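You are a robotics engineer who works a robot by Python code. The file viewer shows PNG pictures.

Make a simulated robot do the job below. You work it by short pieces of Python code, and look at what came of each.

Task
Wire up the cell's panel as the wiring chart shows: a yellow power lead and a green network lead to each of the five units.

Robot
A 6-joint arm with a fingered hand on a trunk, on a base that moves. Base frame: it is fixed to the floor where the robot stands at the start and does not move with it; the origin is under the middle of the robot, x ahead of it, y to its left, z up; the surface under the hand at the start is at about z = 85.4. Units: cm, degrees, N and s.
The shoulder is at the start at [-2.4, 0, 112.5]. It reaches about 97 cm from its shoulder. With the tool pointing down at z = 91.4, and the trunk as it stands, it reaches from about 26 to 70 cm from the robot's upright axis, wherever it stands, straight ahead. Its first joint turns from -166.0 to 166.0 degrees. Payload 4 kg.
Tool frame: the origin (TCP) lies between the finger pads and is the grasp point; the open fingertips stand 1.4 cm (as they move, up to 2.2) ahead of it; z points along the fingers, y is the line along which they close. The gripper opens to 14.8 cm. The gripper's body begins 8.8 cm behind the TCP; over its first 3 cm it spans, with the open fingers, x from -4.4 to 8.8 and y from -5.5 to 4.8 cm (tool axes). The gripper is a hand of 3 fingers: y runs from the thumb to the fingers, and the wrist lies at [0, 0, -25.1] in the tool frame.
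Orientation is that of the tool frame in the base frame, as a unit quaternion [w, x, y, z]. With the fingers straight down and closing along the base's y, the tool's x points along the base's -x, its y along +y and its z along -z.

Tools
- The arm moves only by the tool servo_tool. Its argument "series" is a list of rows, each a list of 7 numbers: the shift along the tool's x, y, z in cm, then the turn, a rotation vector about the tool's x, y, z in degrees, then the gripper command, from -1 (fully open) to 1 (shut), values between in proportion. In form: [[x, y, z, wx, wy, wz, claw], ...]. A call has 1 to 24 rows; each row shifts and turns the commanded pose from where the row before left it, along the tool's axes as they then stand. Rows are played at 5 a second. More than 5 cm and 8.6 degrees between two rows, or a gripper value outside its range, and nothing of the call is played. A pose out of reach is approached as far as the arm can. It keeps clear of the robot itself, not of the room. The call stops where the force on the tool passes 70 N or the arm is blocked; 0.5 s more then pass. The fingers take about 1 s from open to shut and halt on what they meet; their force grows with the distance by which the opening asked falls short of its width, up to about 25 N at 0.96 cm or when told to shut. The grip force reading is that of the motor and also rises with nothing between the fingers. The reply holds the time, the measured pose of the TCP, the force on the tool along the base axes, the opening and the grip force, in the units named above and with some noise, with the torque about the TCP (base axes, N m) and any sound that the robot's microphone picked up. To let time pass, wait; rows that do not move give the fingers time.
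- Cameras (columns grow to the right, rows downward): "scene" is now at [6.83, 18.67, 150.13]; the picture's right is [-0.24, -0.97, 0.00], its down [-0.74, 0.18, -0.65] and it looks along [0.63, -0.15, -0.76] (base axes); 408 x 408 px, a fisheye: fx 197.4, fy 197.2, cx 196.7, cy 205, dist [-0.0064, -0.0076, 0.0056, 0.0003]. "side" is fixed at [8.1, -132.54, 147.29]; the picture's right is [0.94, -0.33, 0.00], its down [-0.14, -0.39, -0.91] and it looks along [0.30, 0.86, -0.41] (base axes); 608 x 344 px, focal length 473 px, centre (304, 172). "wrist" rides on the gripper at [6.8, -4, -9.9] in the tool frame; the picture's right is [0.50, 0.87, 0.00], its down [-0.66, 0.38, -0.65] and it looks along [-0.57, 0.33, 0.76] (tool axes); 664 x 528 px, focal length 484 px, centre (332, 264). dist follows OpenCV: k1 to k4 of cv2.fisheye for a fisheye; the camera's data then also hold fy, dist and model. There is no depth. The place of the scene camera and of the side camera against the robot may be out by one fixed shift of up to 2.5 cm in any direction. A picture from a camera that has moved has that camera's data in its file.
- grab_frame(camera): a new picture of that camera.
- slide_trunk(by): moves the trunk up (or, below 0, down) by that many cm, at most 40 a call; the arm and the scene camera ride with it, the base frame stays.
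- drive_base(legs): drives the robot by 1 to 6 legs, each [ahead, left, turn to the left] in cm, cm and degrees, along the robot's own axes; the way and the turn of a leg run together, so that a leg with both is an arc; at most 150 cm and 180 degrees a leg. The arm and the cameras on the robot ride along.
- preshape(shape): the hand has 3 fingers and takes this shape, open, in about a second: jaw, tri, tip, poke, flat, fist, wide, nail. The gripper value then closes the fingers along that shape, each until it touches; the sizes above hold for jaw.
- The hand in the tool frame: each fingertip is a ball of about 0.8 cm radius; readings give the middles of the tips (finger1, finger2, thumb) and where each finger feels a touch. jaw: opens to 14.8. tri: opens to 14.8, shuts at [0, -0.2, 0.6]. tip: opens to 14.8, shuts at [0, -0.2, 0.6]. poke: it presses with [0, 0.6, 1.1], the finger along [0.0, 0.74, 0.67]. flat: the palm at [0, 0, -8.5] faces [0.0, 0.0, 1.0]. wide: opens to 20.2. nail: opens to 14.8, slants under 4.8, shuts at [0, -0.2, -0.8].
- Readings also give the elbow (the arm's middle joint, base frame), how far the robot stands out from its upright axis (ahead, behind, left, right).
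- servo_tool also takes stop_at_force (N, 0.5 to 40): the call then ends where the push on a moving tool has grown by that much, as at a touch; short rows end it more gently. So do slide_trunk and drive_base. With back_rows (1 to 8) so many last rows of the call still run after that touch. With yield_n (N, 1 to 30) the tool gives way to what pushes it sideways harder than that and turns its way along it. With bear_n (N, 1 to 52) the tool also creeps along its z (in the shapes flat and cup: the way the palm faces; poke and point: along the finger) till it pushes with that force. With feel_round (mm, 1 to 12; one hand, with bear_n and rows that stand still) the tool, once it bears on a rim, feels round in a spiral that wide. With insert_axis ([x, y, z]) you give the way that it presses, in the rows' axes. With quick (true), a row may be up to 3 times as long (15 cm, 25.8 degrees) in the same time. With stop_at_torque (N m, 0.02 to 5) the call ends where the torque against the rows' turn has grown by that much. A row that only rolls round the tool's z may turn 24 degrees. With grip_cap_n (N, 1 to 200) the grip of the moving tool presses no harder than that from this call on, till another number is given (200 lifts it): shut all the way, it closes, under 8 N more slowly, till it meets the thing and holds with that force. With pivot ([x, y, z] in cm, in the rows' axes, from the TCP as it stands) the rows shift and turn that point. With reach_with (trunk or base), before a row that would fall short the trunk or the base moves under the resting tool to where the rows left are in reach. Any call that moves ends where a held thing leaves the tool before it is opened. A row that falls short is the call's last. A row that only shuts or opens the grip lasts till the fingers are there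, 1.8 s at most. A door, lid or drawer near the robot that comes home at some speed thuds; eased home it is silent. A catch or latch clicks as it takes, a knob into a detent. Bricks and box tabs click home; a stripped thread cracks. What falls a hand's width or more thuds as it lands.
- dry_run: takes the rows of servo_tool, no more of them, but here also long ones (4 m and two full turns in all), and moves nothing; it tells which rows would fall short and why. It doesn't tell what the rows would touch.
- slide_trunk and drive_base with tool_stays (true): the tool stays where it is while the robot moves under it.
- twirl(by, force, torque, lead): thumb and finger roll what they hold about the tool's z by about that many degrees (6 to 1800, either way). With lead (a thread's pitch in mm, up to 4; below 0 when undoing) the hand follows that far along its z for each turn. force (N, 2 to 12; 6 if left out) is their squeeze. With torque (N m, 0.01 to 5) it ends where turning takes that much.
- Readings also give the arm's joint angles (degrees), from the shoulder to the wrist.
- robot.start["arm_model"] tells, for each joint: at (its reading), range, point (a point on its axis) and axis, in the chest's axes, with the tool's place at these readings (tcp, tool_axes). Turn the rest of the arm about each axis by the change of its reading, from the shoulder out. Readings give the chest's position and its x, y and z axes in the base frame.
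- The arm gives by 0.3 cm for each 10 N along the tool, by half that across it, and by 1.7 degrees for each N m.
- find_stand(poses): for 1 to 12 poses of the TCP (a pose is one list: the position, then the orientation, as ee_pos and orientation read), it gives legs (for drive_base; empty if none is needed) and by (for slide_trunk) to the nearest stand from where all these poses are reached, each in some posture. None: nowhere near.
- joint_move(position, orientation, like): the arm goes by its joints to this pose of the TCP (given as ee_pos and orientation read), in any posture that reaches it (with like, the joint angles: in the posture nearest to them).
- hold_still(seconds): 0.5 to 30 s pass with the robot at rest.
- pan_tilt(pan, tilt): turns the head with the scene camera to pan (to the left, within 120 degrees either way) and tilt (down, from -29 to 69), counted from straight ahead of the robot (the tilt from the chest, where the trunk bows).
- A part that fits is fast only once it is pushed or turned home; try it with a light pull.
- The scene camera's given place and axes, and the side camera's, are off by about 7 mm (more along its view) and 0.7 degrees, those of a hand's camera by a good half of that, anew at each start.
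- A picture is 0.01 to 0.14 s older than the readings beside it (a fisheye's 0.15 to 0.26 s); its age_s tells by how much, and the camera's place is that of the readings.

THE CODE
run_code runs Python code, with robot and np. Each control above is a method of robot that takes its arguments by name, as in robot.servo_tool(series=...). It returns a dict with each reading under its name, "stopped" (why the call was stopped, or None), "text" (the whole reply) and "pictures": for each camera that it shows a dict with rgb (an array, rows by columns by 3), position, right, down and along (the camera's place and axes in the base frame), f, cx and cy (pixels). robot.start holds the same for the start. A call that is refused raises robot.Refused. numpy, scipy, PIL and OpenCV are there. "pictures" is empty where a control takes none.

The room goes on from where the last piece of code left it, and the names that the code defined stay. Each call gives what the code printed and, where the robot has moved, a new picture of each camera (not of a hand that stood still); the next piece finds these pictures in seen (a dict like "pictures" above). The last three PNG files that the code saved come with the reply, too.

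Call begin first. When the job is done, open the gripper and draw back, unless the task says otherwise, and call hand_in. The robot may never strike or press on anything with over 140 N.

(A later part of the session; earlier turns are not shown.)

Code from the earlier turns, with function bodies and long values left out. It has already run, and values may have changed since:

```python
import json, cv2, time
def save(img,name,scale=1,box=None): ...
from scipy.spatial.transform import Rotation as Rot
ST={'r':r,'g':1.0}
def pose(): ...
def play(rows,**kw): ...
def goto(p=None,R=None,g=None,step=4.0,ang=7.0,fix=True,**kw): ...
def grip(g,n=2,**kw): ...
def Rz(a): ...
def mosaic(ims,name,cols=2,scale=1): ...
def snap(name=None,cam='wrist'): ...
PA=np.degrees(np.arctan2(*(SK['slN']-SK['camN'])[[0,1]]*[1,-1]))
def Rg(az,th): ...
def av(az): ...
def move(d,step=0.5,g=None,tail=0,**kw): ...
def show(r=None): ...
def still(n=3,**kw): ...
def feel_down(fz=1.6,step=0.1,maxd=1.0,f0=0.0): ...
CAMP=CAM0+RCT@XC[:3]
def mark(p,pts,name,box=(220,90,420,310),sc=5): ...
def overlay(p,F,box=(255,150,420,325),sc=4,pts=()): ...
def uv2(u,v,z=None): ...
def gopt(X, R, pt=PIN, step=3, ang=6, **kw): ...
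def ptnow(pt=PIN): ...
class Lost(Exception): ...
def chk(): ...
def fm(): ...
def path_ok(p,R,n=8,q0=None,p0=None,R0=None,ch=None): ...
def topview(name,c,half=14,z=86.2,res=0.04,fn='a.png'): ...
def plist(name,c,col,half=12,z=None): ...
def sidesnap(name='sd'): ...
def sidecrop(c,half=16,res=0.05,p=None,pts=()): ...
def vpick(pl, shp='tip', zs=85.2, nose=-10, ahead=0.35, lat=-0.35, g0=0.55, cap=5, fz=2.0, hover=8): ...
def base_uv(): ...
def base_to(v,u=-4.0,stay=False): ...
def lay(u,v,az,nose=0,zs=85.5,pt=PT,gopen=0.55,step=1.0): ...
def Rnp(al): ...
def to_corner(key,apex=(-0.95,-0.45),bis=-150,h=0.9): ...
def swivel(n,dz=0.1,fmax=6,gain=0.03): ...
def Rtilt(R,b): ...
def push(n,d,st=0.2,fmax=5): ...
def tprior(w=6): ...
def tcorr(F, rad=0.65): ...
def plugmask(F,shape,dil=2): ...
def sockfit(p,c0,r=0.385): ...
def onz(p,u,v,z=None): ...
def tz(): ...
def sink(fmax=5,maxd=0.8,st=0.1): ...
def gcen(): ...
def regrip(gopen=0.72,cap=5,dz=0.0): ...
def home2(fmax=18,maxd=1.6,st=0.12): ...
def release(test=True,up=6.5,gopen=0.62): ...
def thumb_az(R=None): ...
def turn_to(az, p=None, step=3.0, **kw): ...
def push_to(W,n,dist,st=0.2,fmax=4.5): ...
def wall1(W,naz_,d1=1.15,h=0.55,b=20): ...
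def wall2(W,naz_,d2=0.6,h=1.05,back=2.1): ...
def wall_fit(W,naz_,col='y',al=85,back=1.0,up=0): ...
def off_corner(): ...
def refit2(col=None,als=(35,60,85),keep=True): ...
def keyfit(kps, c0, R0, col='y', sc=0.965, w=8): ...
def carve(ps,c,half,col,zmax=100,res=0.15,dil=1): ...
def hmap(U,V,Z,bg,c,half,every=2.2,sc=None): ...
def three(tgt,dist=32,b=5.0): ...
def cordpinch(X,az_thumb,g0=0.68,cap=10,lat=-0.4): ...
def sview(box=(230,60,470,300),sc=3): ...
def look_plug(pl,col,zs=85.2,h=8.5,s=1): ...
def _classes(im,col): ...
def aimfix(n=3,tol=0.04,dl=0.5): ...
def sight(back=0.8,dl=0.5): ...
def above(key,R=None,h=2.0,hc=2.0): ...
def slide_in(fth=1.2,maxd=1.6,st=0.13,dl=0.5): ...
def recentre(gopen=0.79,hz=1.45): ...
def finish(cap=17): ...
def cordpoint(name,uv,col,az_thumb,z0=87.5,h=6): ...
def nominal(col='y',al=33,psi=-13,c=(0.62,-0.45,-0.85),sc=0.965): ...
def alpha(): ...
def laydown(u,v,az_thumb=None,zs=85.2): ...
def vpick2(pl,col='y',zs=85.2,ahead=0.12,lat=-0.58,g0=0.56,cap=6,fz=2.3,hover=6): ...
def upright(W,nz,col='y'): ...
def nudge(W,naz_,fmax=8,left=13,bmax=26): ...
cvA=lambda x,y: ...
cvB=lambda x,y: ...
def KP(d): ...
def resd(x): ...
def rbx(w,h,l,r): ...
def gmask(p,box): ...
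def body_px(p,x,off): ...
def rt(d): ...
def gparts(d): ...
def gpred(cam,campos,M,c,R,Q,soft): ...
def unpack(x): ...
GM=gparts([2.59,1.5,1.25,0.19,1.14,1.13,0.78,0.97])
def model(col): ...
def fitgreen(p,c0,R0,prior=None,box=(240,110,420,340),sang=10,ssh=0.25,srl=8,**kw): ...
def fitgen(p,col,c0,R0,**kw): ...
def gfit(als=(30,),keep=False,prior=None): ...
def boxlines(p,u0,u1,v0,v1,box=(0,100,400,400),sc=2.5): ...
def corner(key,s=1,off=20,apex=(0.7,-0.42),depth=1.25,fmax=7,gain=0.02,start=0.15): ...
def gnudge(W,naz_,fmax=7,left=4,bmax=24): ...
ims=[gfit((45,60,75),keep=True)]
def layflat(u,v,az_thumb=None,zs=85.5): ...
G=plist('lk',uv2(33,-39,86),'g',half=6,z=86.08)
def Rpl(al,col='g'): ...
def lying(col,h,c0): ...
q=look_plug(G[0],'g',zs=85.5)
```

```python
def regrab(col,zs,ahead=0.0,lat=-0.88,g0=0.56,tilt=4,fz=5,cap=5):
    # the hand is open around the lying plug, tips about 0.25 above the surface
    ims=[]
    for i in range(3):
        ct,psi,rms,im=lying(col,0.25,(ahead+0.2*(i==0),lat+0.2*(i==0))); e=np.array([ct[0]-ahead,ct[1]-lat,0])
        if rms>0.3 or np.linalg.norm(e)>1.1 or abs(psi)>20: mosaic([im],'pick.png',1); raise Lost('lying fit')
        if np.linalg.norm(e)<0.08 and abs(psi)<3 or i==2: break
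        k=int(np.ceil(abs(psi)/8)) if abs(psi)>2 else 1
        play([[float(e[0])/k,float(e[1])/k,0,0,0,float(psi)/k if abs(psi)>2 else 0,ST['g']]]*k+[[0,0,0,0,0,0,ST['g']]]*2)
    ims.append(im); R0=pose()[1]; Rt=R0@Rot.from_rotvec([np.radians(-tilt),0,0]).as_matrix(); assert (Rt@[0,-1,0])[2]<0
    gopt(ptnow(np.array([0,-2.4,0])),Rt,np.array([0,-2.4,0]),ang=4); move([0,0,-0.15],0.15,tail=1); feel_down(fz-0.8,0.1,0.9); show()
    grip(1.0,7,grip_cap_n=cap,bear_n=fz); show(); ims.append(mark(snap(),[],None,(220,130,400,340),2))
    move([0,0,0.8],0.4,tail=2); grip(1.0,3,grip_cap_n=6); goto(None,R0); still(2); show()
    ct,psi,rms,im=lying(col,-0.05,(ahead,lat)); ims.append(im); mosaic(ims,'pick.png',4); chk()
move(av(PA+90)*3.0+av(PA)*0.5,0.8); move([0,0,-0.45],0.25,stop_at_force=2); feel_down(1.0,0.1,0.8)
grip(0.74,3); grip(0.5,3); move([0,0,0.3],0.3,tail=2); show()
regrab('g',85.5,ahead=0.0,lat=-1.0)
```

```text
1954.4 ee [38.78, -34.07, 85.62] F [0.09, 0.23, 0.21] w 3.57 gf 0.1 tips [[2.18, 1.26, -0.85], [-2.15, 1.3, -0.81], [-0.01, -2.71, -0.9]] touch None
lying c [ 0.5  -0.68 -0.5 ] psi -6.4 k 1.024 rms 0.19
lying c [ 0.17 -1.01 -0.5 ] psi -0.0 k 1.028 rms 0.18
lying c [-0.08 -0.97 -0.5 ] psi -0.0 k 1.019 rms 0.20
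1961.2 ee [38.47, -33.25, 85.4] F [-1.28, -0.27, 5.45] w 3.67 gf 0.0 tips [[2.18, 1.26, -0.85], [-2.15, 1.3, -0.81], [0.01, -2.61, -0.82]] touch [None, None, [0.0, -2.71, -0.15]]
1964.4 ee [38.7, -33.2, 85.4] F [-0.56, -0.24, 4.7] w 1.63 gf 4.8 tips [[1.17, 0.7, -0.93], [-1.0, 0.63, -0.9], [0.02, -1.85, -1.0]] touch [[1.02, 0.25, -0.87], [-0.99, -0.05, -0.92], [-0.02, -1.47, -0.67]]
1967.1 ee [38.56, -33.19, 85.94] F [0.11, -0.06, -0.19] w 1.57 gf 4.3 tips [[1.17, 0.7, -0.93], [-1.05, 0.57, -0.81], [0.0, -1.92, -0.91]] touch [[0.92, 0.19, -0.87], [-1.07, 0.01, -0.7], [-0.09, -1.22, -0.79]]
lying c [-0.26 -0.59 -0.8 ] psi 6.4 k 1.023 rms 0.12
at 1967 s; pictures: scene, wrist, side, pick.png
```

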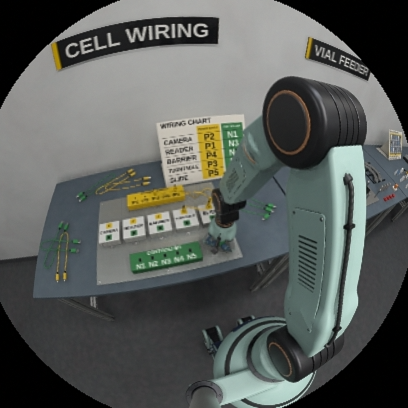

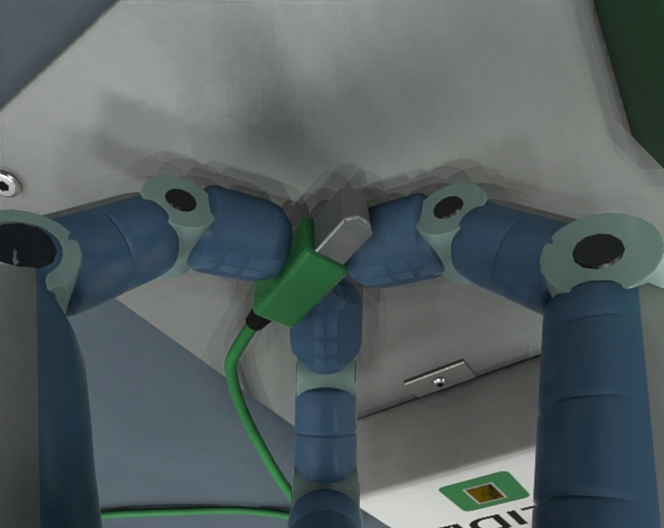

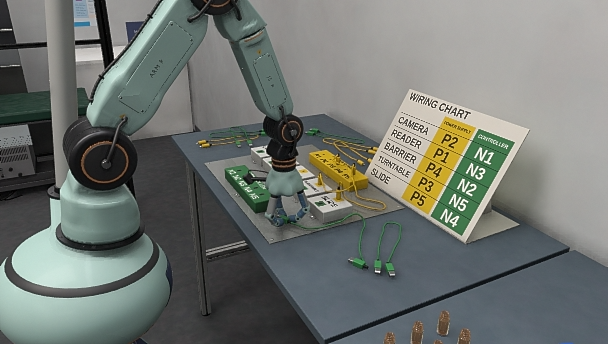

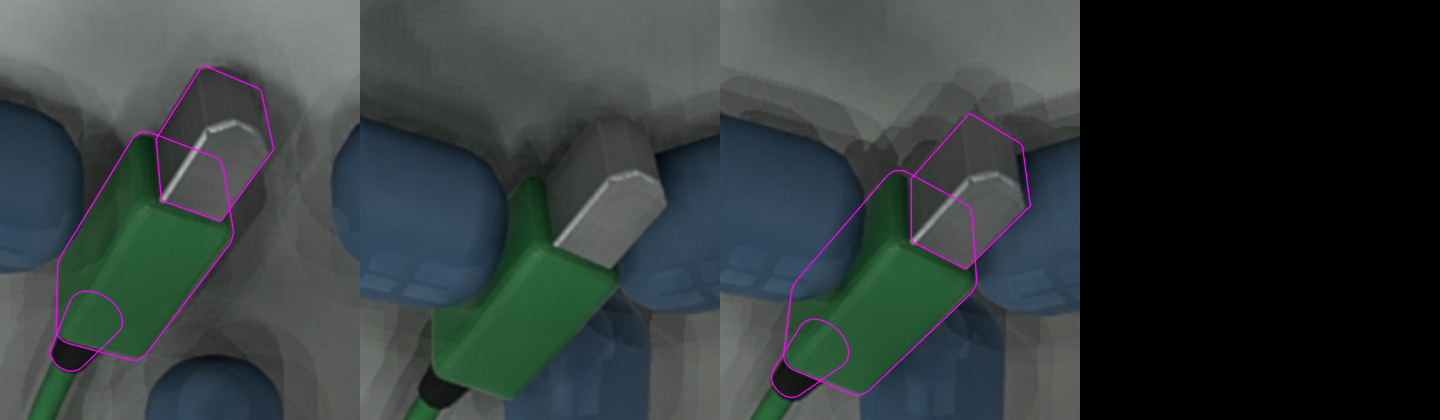

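```python
def setdown(g0=0.5):
    move([0,0,-0.4],0.25,stop_at_force=2); feel_down(1.0,0.1,1.0)
    grip(0.74,3); grip(g0,3); move([0,0,0.3],0.3,tail=2)
def regrab(col,ahead=0.2,lat=-0.62,fz=2.0,cap=6,c0=None):
    ims=[]
    for i in range(4):
        ct,psi,rms,im=lying(col,0.25,c0 if (i==0 and c0) else (ahead,lat)); e=np.array([ct[0]-ahead,ct[1]-lat,0])
        if rms>0.3 or np.linalg.norm(e)>1.2 or abs(psi)>25: mosaic([im],'pick.png',1); raise Lost('lying fit')
        if np.linalg.norm(e)<0.07 and abs(psi)<2.5 or i==3: break
        k=int(np.ceil(abs(psi)/8)) if abs(psi)>2 else 1; e=e*(1 if i==0 else 0.7)
        play([[float(e[0])/k,float(e[1])/k,0,0,0,float(psi)/k if abs(psi)>2 else 0,ST['g']]]*k+[[0,0,0,0,0,0,ST['g']]]*2)
    ims.append(im); move([0,0,-0.25],0.25,tail=1); feel_down(fz-0.6,0.1,0.6)
    grip(1.0,6,grip_cap_n=cap,bear_n=fz); show(); ims.append(mark(snap(),[],None,(220,130,400,340),2))
    move([0,0,0.8],0.4,tail=2); grip(1.0,3,grip_cap_n=cap+2); grip(1.0,1,grip_cap_n=cap); show()
    ct,psi,rms,im=lying(col,-0.05,(ahead,lat)); ims.append(im); mosaic(ims,'pick.png',4); chk(); return ct,psi
setdown(); regrab('g',0.2,-0.62,c0=(-0.2,-0.6))
```

```text
lying c [-0.22 -0.63 -0.5 ] psi 5.1 k 1.044 rms 0.14
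lying c [ 0.02 -0.59 -0.5 ] psi 0.5 k 1.039 rms 0.16
lying c [ 0.26 -0.64 -0.5 ] psi 0.6 k 1.026 rms 0.14
1979.4 ee [38.9, -33.69, 85.45] F [0.13, -0.19, 2.55] w 1.57 gf 6.6 tips [[1.13, 0.75, -0.87], [-1.06, 0.71, -0.9], [-0.04, -1.71, -0.86]] touch [[0.92, 0.13, -0.42], [-0.76, 0.35, -0.92], [0.2, -1.21, -0.56]]
1982.0 ee [38.93, -33.72, 86.13] F [-0.21, 0.33, -0.42] w 1.27 gf 4.7 tips [[0.84, 0.68, -0.83], [-1.0, 0.72, -0.96], [-0.02, -1.71, -0.81]] touch [[0.66, 0.13, -0.46], [-0.74, 0.26, -0.92], [0.16, -1.14, -0.68]]
lying c [ 0.77 -0.63 -0.8 ] psi -12.1 k 1.019 rms 0.10
at 1982 s; pictures: scene, wrist, side, pick.png
```

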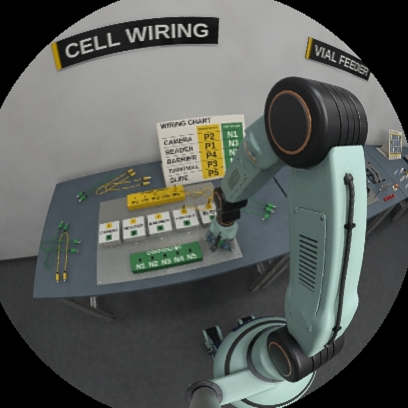

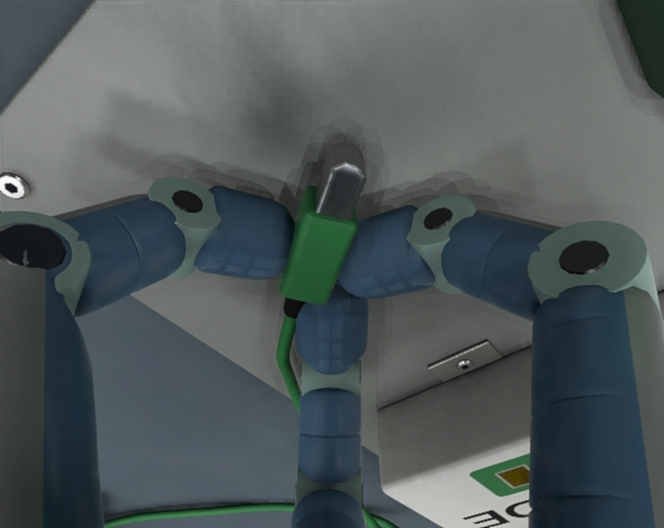

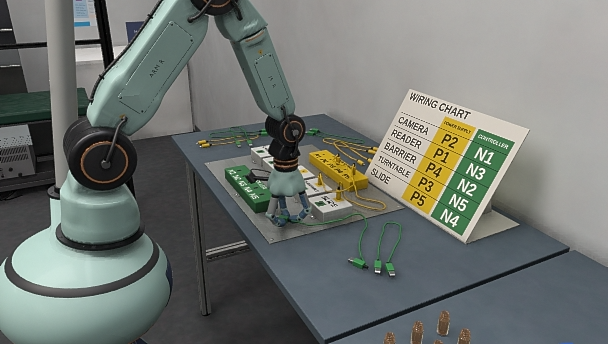

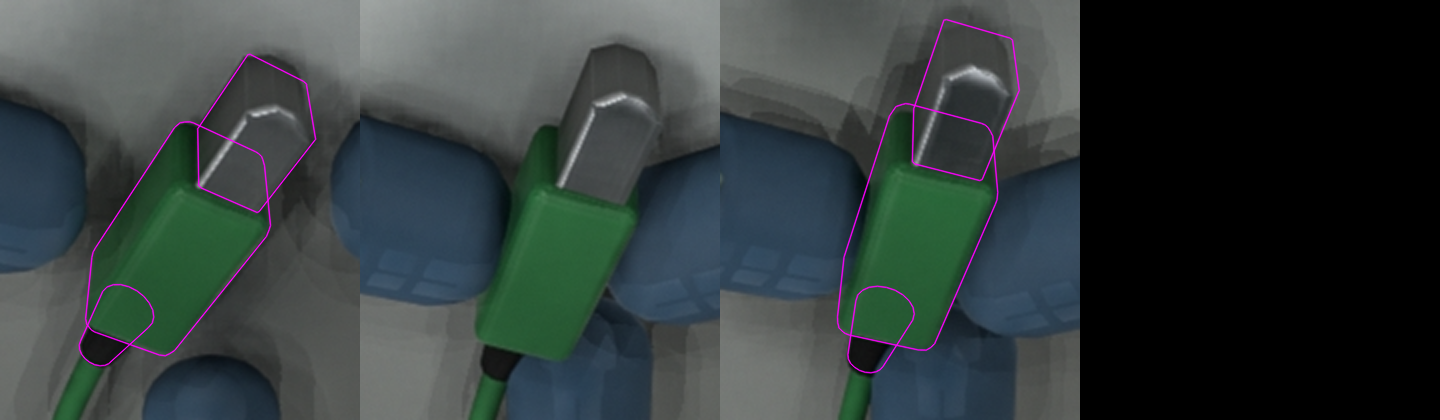

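```python
def settle(col,ct,psi,ahead,lat=-0.6,lo=-0.15,hi=0.42,tries=4,g0=0.5):
    for i in range(tries):
        if lo<ct[0]<hi and abs(psi)<9: break
        ahead+=(-0.1 if ct[0]>0.2 else 0.1)*(1 if i==0 else 0.7); print('retry, ahead %.2f'%ahead)
        setdown(g0); ct,psi=regrab(col,ahead,lat,c0=(ct[0],ct[1]))
    else:
        if not(lo<ct[0]<hi and abs(psi)<9): raise Lost('uneven pick')
    return ct,psi,ahead
ct,psi,ah=settle('g',np.array([0.77,-0.63]),-12,0.18)
```

```text
retry, ahead 0.08
lying c [ 0.56 -0.42 -0.5 ] psi -3.0 k 1.030 rms 0.17
lying c [ 0.08 -0.59 -0.5 ] psi 0.1 k 1.029 rms 0.18
1995.2 ee [38.71, -33.14, 85.26] F [-0.19, 0.16, 1.97] w 1.76 gf 4.6 tips [[1.14, 0.65, -1.01], [-1.29, 0.79, -0.92], [0.05, -1.66, -1.01]] touch [[1.12, 0.1, -0.95], [-1.04, 0.2, -0.71], [-0.02, -1.18, -0.75]]
1997.7 ee [38.76, -33.03, 86.12] F [-0.09, 0.17, 0.06] w 1.61 gf 4.4 tips [[1.16, 0.71, -0.95], [-1.15, 0.77, -0.82], [-0.01, -1.87, -0.76]] touch [[1.21, -0.04, -0.88], [-1.02, 0.27, -0.79], [0.06, -1.2, -0.87]]
lying c [ 0.28 -0.53 -0.8 ] psi -3.2 k 1.024 rms 0.19
at 1998 s; pictures: scene, wrist, side, pick.png
```

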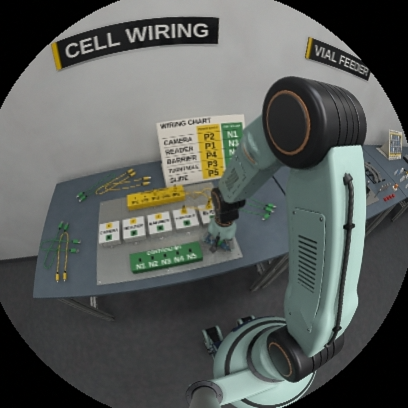

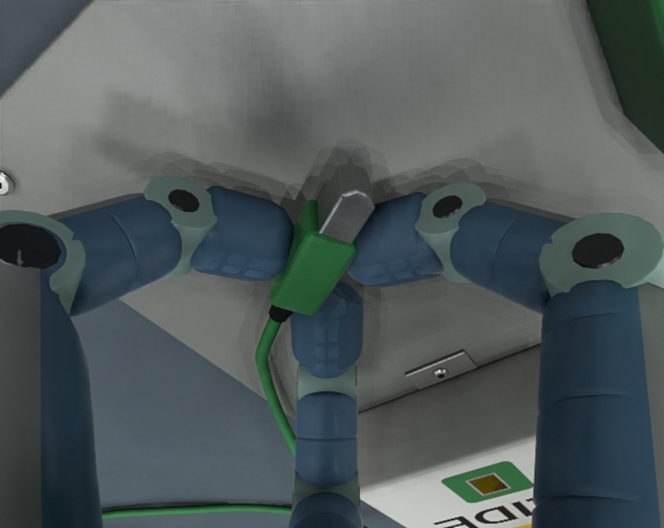

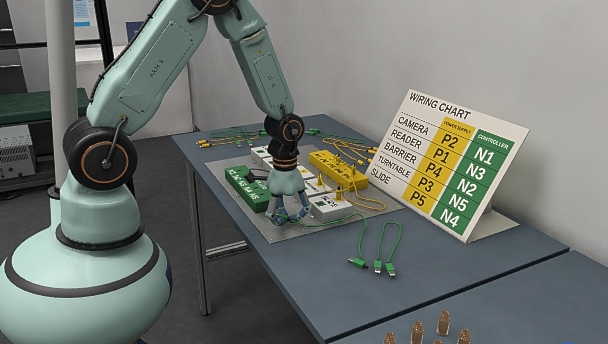

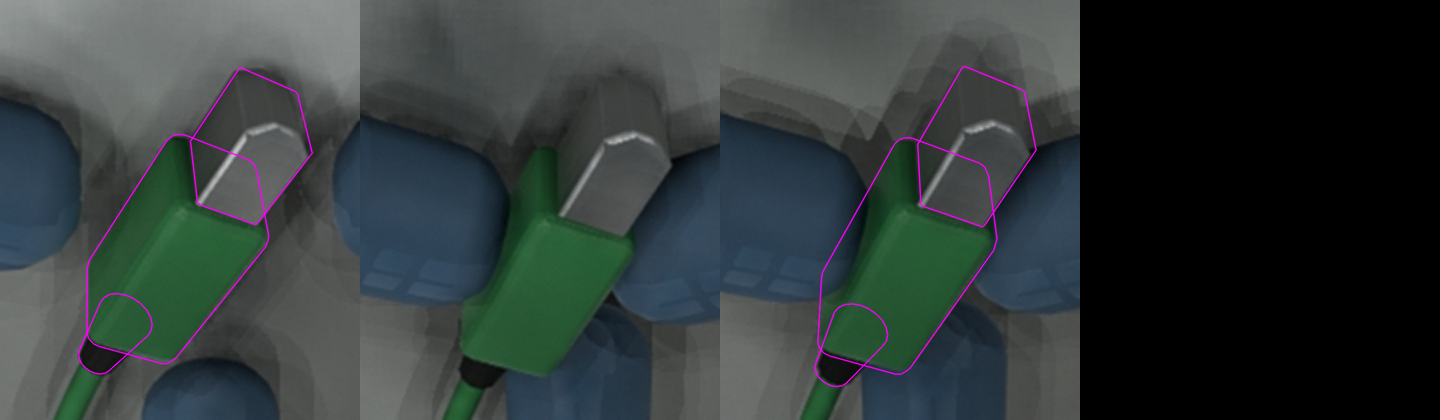

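```python
def gfit(als=(30,),keep=False):
    p=snap('n1'); best=None; t=ST['r']['touch'][2]; rl=ST['roll']; hw=0.57 if rl else 0.72
    def pr(c,R):
        w=R[:,1] if rl else R[:,0]; w=w*np.sign(w[1]); return [((np.array(t)-c)@w+hw)*8]
    starts=([(ST['F']['x'][:3],ST['F']['R'])] if keep else [])+[((0.5,-0.45,-0.6),Rz(-10)@Rpl(al)) for al in als]
    for c0,R0 in starts:
        G=fitgreen(p,c0,R0,prior=pr if t is not None else None,sang=20,ssh=0.4,srl=12)
        if best is None or G['rms']<best['rms']-0.004: best=G
    ST['F']=G=best; ST['T']=G['tip'].copy(); ST['pc']=G['x'][:3]; a=G['R'][:,2]; w=gw()
    print('alpha %.0f psi %.0f yaw %.1f rms %.2f'%(np.degrees(np.arcsin(a[2])),np.degrees(np.arctan2(a[1],a[0])),np.degrees(np.arctan2(-w[0],w[1])),G['rms']),'T',G['tip'],'c',G['x'][:3],'w',w)
    return overlay(p,G,(240,120,420,350),2)
def gw():
    w=ST['F']['R'][:,1 if ST['roll'] else 0]; return w*np.sign(w[1])
move([0,0,6.5],1.0,tail=1); chk()
ims=corner('R',s=1,apex=(0.65,-0.55),depth=1.35,gain=0.0,fmax=7)[1:]
off_corner(); ims.append(gfit((20,35,50))); show()
mosaic(ims,'a.png',3)
```

```text
goto err 0.30253298450966 0.4175242433666844
0.13:[-0.3  0.2 -0.2] -0.24:[ 0.   0.1 -0.3] -0.29:[ 0.4  0.1 -1.7] -0.35:[ 0.2  0.1 -3.8] -0.30:[ 0.5  0.2 -5.9] -0.35:[ 0.   0.4 -6.2] -0.60:[-0.1  0.1 -6.8] -0.58:[ 1.6 -0.3 -6.6] -0.68:[ 0.6  0.8 -7.8]
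[-0.69 -0.76 -0.68]
2017.3 ee [46.41, -37.06, 88.08] F [-0.93, -0.34, 7.76] w 1.82 gf 6.6 tips [[1.31, 0.69, -0.92], [-1.17, 0.77, -0.98], [-0.04, -1.65, -0.96]] touch [[1.19, 0.05, -0.78], [-0.94, 0.19, -0.93], [-0.01, -1.15, -0.85]]
alpha 13 psi -4 yaw -2.7 rms 0.11 T [ 2.88 -0.72 -0.54] c [ 0.51 -0.57 -1.11] w [0.05 1.   0.08]
2019.7 ee [46.05, -37.66, 92.47] F [-0.44, -0.21, 0.51] w 1.69 gf 6.3 tips [[1.25, 0.67, -0.88], [-1.18, 0.73, -0.86], [-0.06, -1.81, -0.94]] touch [[1.2, 0.01, -0.77], [-0.92, 0.09, -0.83], [0.04, -1.18, -0.92]]
at 2020 s; pictures: scene, wrist, side, a.png
```

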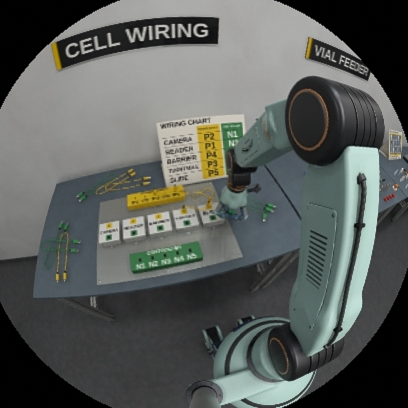

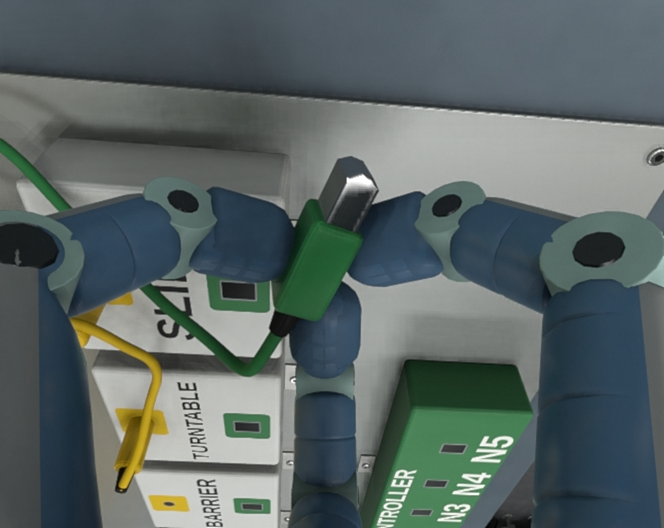

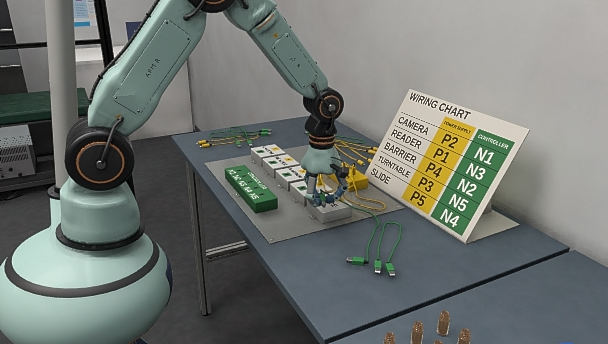

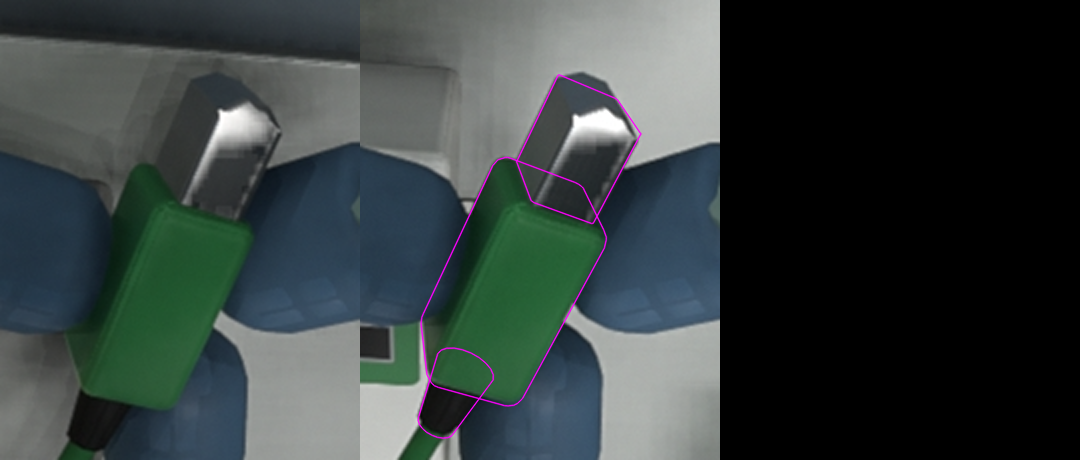

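```python
X=uv2(34,-38.5,85.5); R0=Rg(thumb_az()-25,0)
turn_to(thumb_az()-25,X+[0,0,6.5],step=1.5); goto(X+[0,0,1.0],step=1.0,stop_at_force=3); move([0,0,-0.3],0.2,stop_at_force=2)
setdown(); ct,psi=regrab('g',-0.12,-0.6,c0=(0.4,-0.55))
```

```text
lying c [ 0.72 -0.4  -0.5 ] psi 1.5 k 1.059 rms 0.27
lying c [-0.09 -0.58 -0.5 ] psi 1.4 k 1.067 rms 0.29
2036.8 ee [38.05, -34.3, 85.37] F [-0.26, -0.12, 1.56] w 1.92 gf 4.4 tips [[1.3, 0.93, -1.01], [-1.22, 0.7, -1.04], [-0.01, -1.8, -0.95]] touch [[1.01, 0.33, -1.02], [-1.17, 0.22, -0.98], [-0.03, -1.31, -0.83]]
2039.2 ee [38.02, -34.27, 86.14] F [0.2, 0.2, -0.46] w 1.68 gf 4.2 tips [[1.29, 0.8, -0.91], [-1.25, 0.65, -0.84], [0.06, -1.81, -0.97]] touch [[1.0, 0.31, -0.9], [-1.21, 0.27, -0.91], [0.03, -1.23, -0.91]]
lying c [-0.36 -0.46 -0.8 ] psi 1.3 k 1.081 rms 0.34
at 2039 s; pictures: scene, wrist, side, pick.png
```

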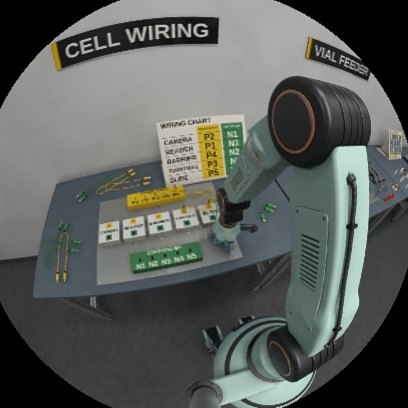

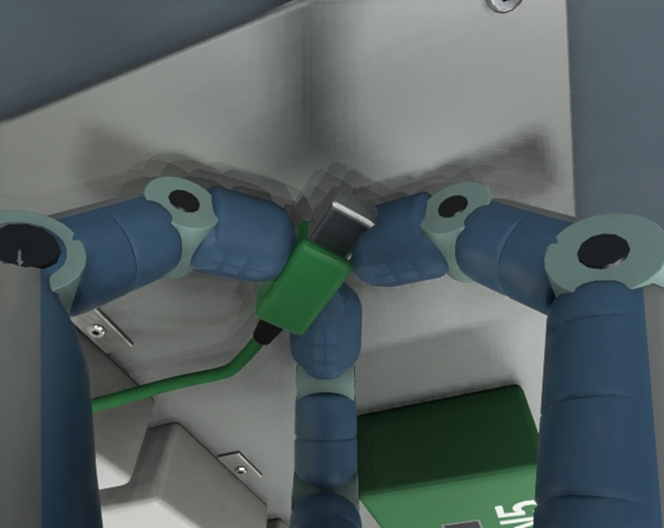

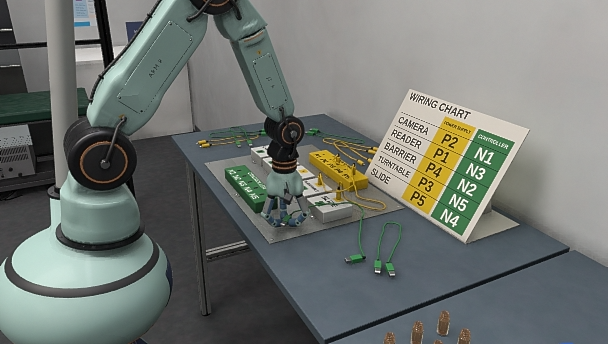

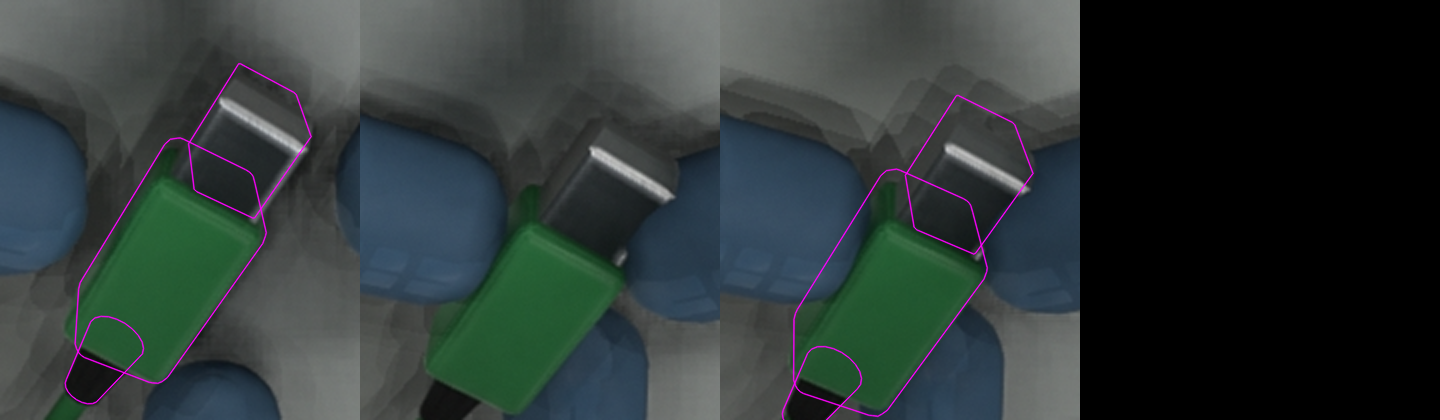

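```python
_lying=lying
def lying(col,h,c0):
    if col=='y': return _lying(col,h,c0)
    o=_lying(col,h,c0)
    if o[2]>0.17:
        r0=ST['roll']; ST['roll']=90-r0; o2=_lying(col,h,c0)
        if o2[2]<o[2]-0.03: o=o2; print('roll',ST['roll'])
        else: ST['roll']=r0
    return o
ct,psi,rms,im=lying('g',-0.05,(-0.4,-0.5)); ims=[im]
te=ct[:2]-1.25*np.array([np.cos(np.radians(psi)),np.sin(np.radians(psi))]); print('tail end',te)
move([0,0,6.5],1.0,tail=1); chk()
ims+=corner('R',s=1,off=25,apex=(-te[0]-0.38,te[1]),depth=1.35,gain=0.0,fmax=7)[1:]
off_corner(); ims.append(gfit((20,35,50))); show()
mosaic(ims,'a.png',3)
```

```text
lying c [-0.36 -0.46 -0.8 ] psi 1.3 k 1.080 rms 0.35
lying c [-0.48 -0.37 -0.66] psi -0.1 k 1.071 rms 0.16
roll 0
tail end [-1.73 -0.36]
goto err 0.35495937508107106 0.3894386057836441
goto err 0.3164770595952885 0.24007330019686535
0.00:[0.1 0.2 0.5] -0.12:[0.1 0.2 0.2] -0.20:[ 0.1 -0.2  0. ] -0.27:[ 0.  -0.4  0.1] -0.42:[ 0.3 -0.  -0.3] -0.55:[ 0.5 -0.  -1.4] -0.69:[ 0.4  0.3 -2.3] -0.81:[ 0.8  0.2 -2.6] -0.87:[ 0.8  0.4 -3. ] -1.05:[-0.   0.4 -0.3] -1.26:[-0.3  0.1  0.4] -1.42:[ 0.  -0.5  0.4]
[-1.27 -0.43 -1.42]
2057.8 ee [46.65, -37.78, 87.34] F [0.44, -0.11, -0.39] w 1.2 gf 5.8 tips [[1.07, 0.6, -0.9], [-0.93, 0.46, -1.19], [0.05, -1.37, -0.85]] touch [[0.8, 0.1, -0.93], [-0.66, 0.34, -1.29], [0.12, -1.18, -1.05]]
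alpha 19 psi -9 yaw -12.0 rms 0.15 T [ 1.93 -0.81 -0.86] c [-0.34 -0.43 -1.64] w [ 0.21  0.97 -0.13]
2060.7 ee [46.32, -38.46, 91.95] F [0.05, -0.12, -0.25] w 1.24 gf 5.5 tips [[1.07, 0.6, -0.9], [-0.83, 0.49, -1.09], [0.05, -1.37, -0.85]] touch [[0.91, 0.11, -0.85], None, [0.09, -1.2, -1.04]]
at 2061 s; pictures: scene, wrist, side, a.png
```

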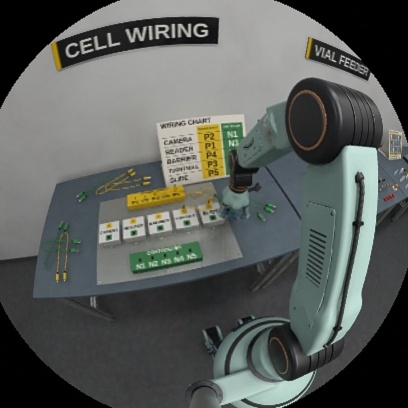

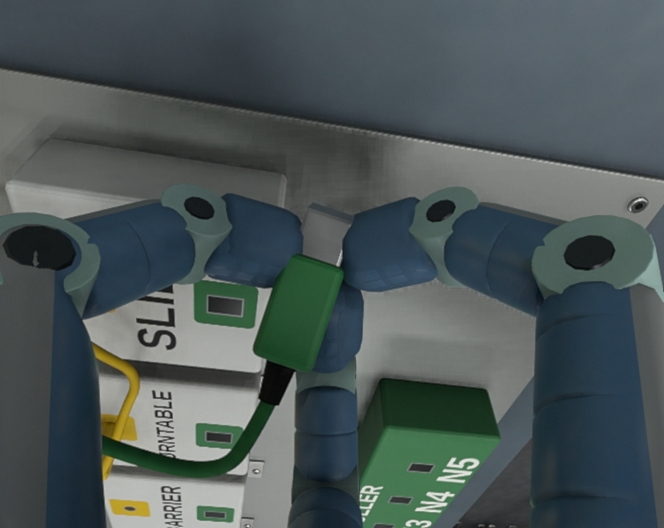

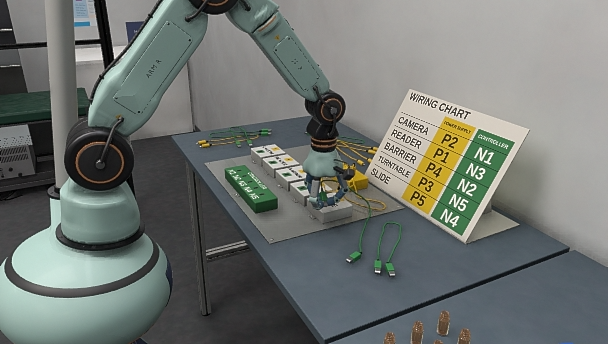

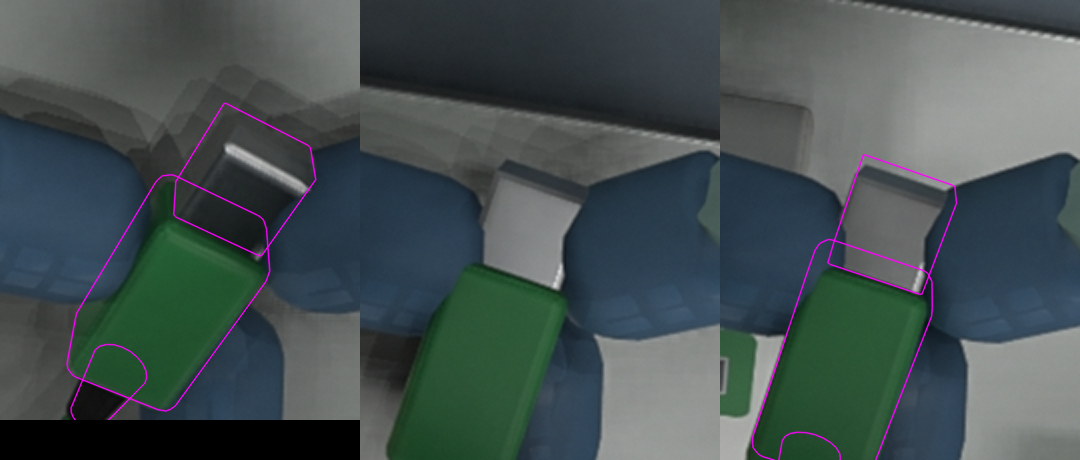

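```python
X=uv2(34,-39,85.5)
turn_to(300,X+[0,0,6.5],step=1.5); goto(X+[0,0,1.0],step=1.0,stop_at_force=3); move([0,0,-0.3],0.2,stop_at_force=2)
setdown(); save(snap()['rgb'],'a.png')
ct,psi=regrab('g',0.5,-0.62,c0=(-0.5,-0.4),fz=1.6)
```

```text
lying c [-1.1  -0.08 -0.36] psi -5.5 k 1.107 rms 0.31
lying c [-0.98 -0.15 -0.5 ] psi -4.2 k 1.097 rms 0.39
Traceback (most recent call last):
  File "code185", line 4, in <module>
    ct,psi=regrab('g',0.5,-0.62,c0=(-0.5,-0.4),fz=1.6)
           ~~~~~~^^^^^^^^^^^^^^^^^^^^^^^^^^^^^^^^^^^^^
  File "code180", line 8, in regrab
    if rms>0.3 or np.linalg.norm(e)>1.2 or abs(psi)>25: mosaic([im],'pick.png',1); raise Lost('lying fit')
                                                                                   ^^^^^^^^^^^^^^^^^^^^^^^
Lost: lying fit
at 2078 s; pictures: scene, wrist, side, a.png, pick.png
```

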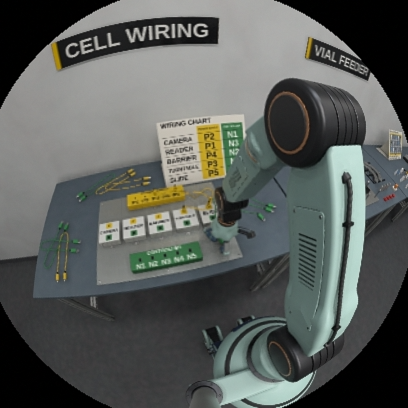

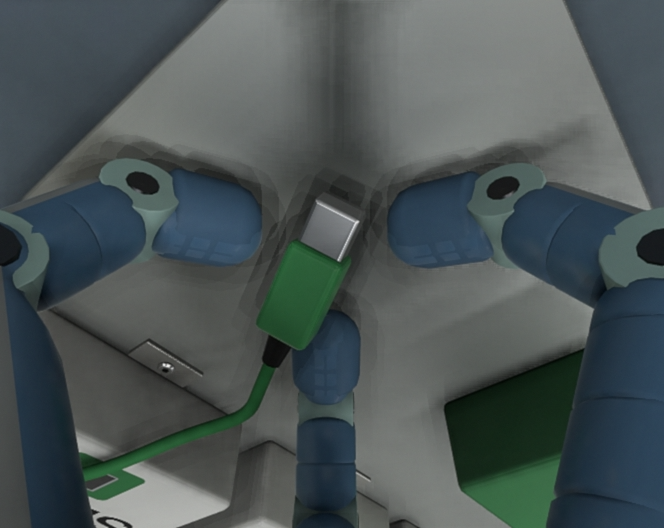

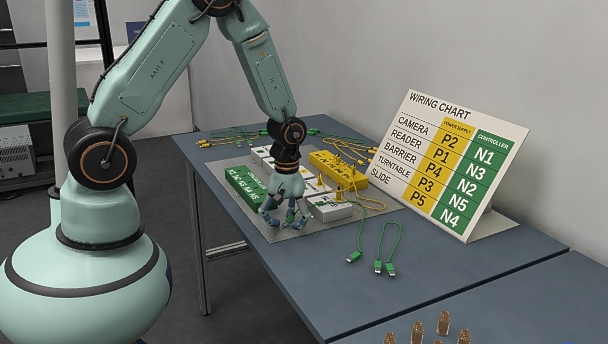

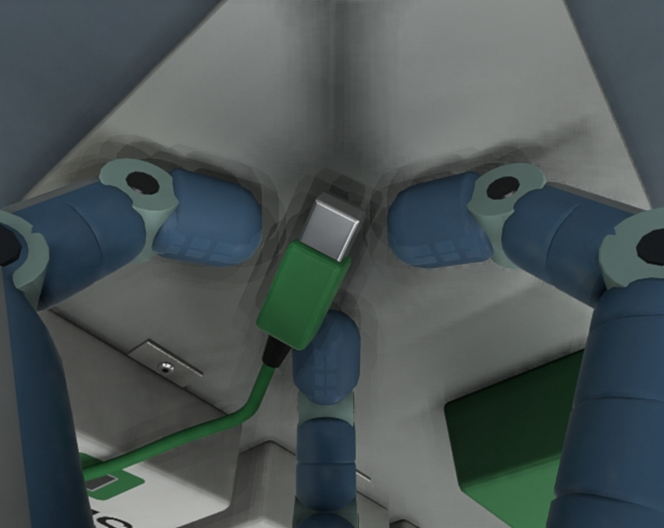

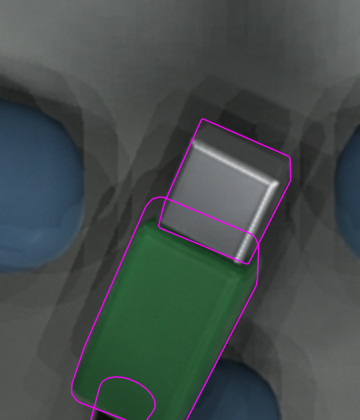

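```python
play([[0,0.55,0,0,0,0,ST['g']],[-0.7,0,0,0,0,-4,ST['g']],[-0.7,0,0,0,0,0,ST['g']]]+[[0,0,0,0,0,0,ST['g']]]*3); show()
ST['roll']=0; ct,psi,rms,im=lying('g',0.25,(0.4,-0.6)); save(im,'a.png')
```

```text
2079.1 ee [39.65, -32.92, 85.77] F [-0.11, -0.27, -0.03] w 3.57 gf 0.1 tips [[2.3, 1.21, -0.79], [-2.31, 1.28, -0.79], [-0.01, -2.74, -0.88]] touch None
lying c [ 0.36 -0.62 -0.36] psi -1.1 k 1.105 rms 0.31
lying c [ 0.44 -0.68 -0.5 ] psi 0.3 k 1.073 rms 0.37
at 2079 s; pictures: scene, wrist, side, a.png
```

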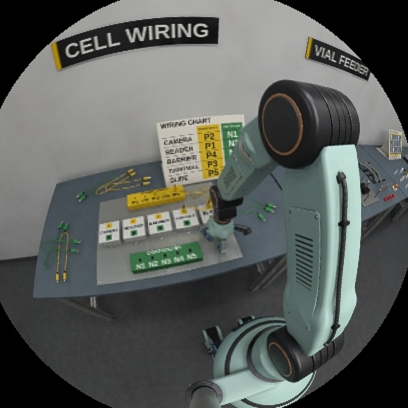

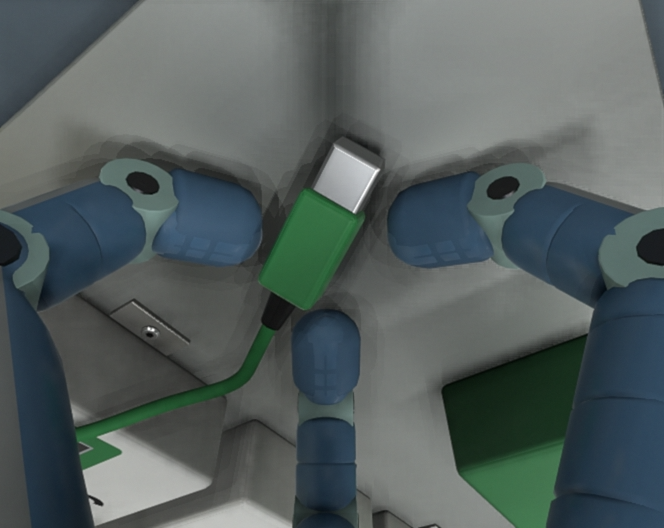

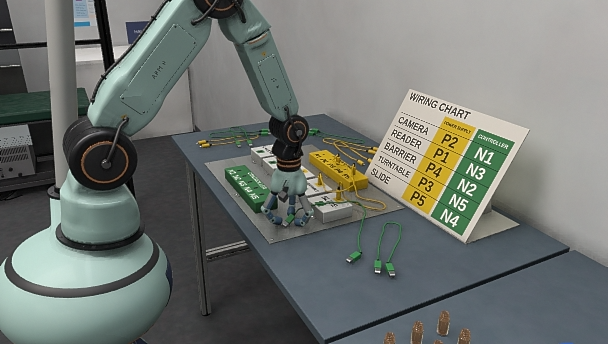

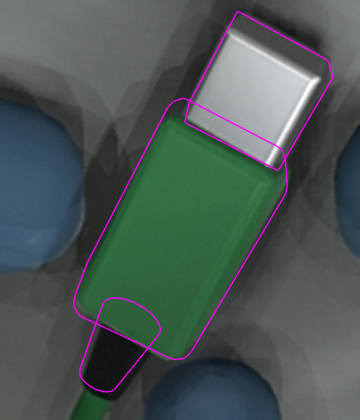

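```python
import inspect
p=snap(); im1=mark(p,[],None,(200,100,460,380),3)
mosaic([im1,cv2.resize(p['rgb'],(1056,840))],'a.png',2); show()
```

```text
2079.1 ee [39.65, -32.92, 85.77] F [-0.11, -0.27, -0.03] w 3.57 gf 0.1 tips [[2.3, 1.21, -0.79], [-2.31, 1.28, -0.79], [-0.01, -2.74, -0.88]] touch None
at 2079 s; pictures: none, as the robot has not moved
```

View a.png

```text
The path a.png is not an absolute path, it should start with `/`. Maybe you meant /a.png?
```

```python
import os; print(os.getcwd())
p=snap(); save(mark(p,[],None,(200,100,460,380),3),'a.png'); save(p['rgb'],'b.png')
```

```text
/workdir/runs/start0
at 2079 s; pictures: a.png, b.png
```

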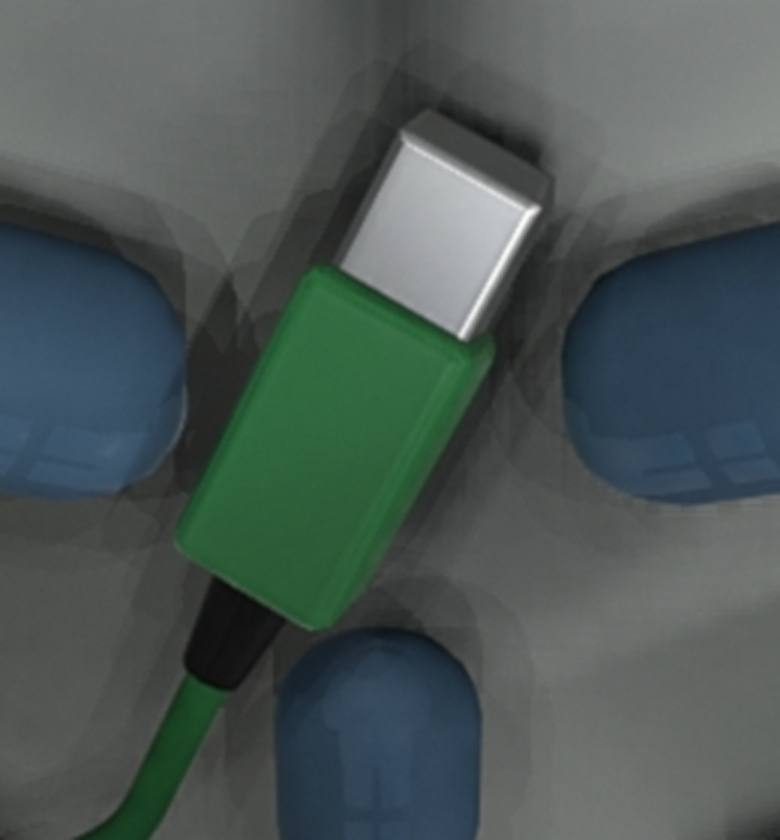

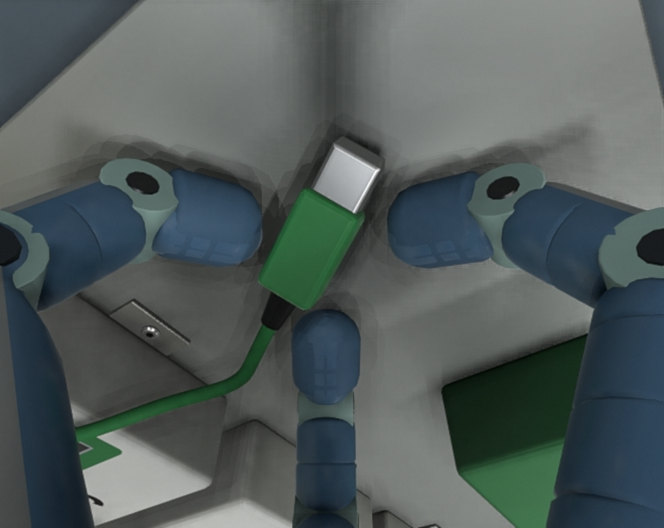

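```python
GV=np.vstack([GM['body'],GM['tip']])
def gfree(ztab,starts,box=(220,100,420,350)):
    p=snap('n1'); best=None
    pr=lambda c,R:[((GV@R.T+c)[:,2].max()-ztab)*6]
    for c0,R0 in starts:
        G=fitgreen(p,c0,R0,prior=pr,box=box,sang=30,ssh=0.8,srl=30)
        a=G['R'][:,2]; w=G['R'][:,0]
        print('al %.0f psi %.0f wz %.2f rms %.3f'%(np.degrees(np.arcsin(a[2])),np.degrees(np.arctan2(a[1],a[0])),w[2],G['rms']),G['x'][:3],'low',(GV@G['R'].T+G['x'][:3])[:,2].max())
        if best is None or G['rms']<best['rms']: best=G
    return best,overlay(p,best,box,3)
G,im=gfree(0.42,[((0.4,-0.62,-0.7),Rnp(al)@Rz(r)) for al in(10,25) for r in(-15,0,15)])
save(im,'a.png')
```

```text
al 18 psi -1 wz -0.42 rms 0.117 [ 0.87 -0.83 -1.11] low 0.21087263043008186
al 26 psi 3 wz -0.07 rms 0.202 [ 0.67 -0.8  -0.91] low 0.5240492526896182
al 26 psi 3 wz -0.07 rms 0.202 [ 0.67 -0.8  -0.91] low 0.5244459233547767
al 18 psi -1 wz -0.42 rms 0.117 [ 0.87 -0.83 -1.11] low 0.21260058968345508
al 26 psi 3 wz -0.07 rms 0.201 [ 0.67 -0.8  -0.91] low 0.5250455615312825
al 26 psi 3 wz -0.07 rms 0.202 [ 0.67 -0.8  -0.91] low 0.5254748514313002
at 2079 s; pictures: a.png
```

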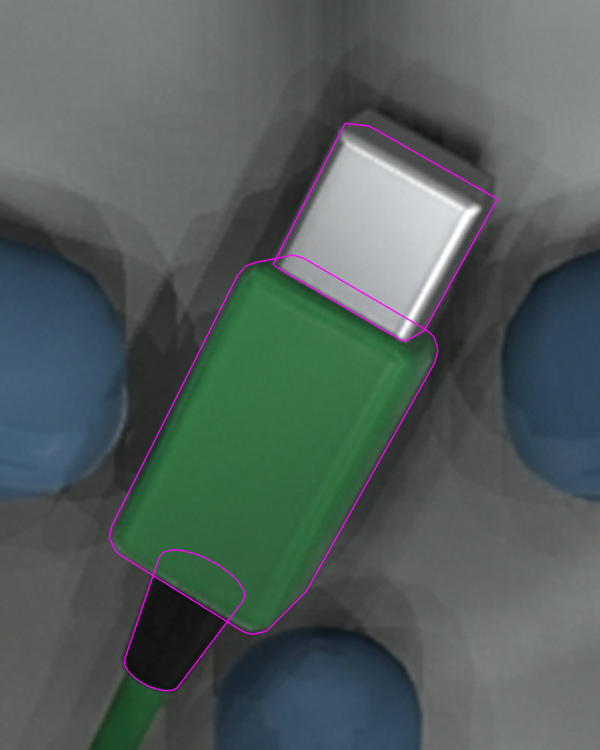

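```python
c=np.array([0.76,-0.77,0]); ct=np.array([0.85,-0.62,0]); d=c-Rz(10)@ct
play([[d[0]/2,d[1]/2,-0.1,0,0,5,0.5]]*2+[[0,0,0,0,0,0,0.5]]*2); ims=[mark(snap(),[],None,(220,100,420,350),2)]
grip(1.0,7,grip_cap_n=6); show(); ims.append(mark(snap(),[],None,(220,100,420,350),2))
grip(1.0,3,grip_cap_n=8); grip(1.0,1,grip_cap_n=5); show()
ims.append(gfit((10,25,40))); mosaic(ims,'a.png',3)
```

```text
2082.2 ee [39.99, -32.97, 85.95] F [-0.17, 0.07, 0.03] w 1.54 gf 6.0 tips [[1.1, 0.86, -0.87], [-1.13, 0.76, -0.98], [-0.03, -1.64, -0.79]] touch [[0.87, 0.27, -0.34], [-0.86, 0.33, -1.12], [0.15, -1.12, -0.68]]
2083.9 ee [39.99, -32.96, 85.95] F [0.26, 0.18, 0.78] w 1.36 gf 3.3 tips [[1.06, 0.88, -0.9], [-1.09, 0.81, -0.85], [-0.03, -1.64, -0.79]] touch [[0.77, 0.35, -0.52], [-0.94, 0.3, -1.01], [0.11, -1.1, -0.8]]
alpha 22 psi -10 yaw -10.6 rms 0.13 T [ 3.01 -0.81  0.27] c [ 0.8  -0.41 -0.66] w [ 0.18  0.98 -0.01]
at 2084 s; pictures: scene, wrist, side, a.png
```

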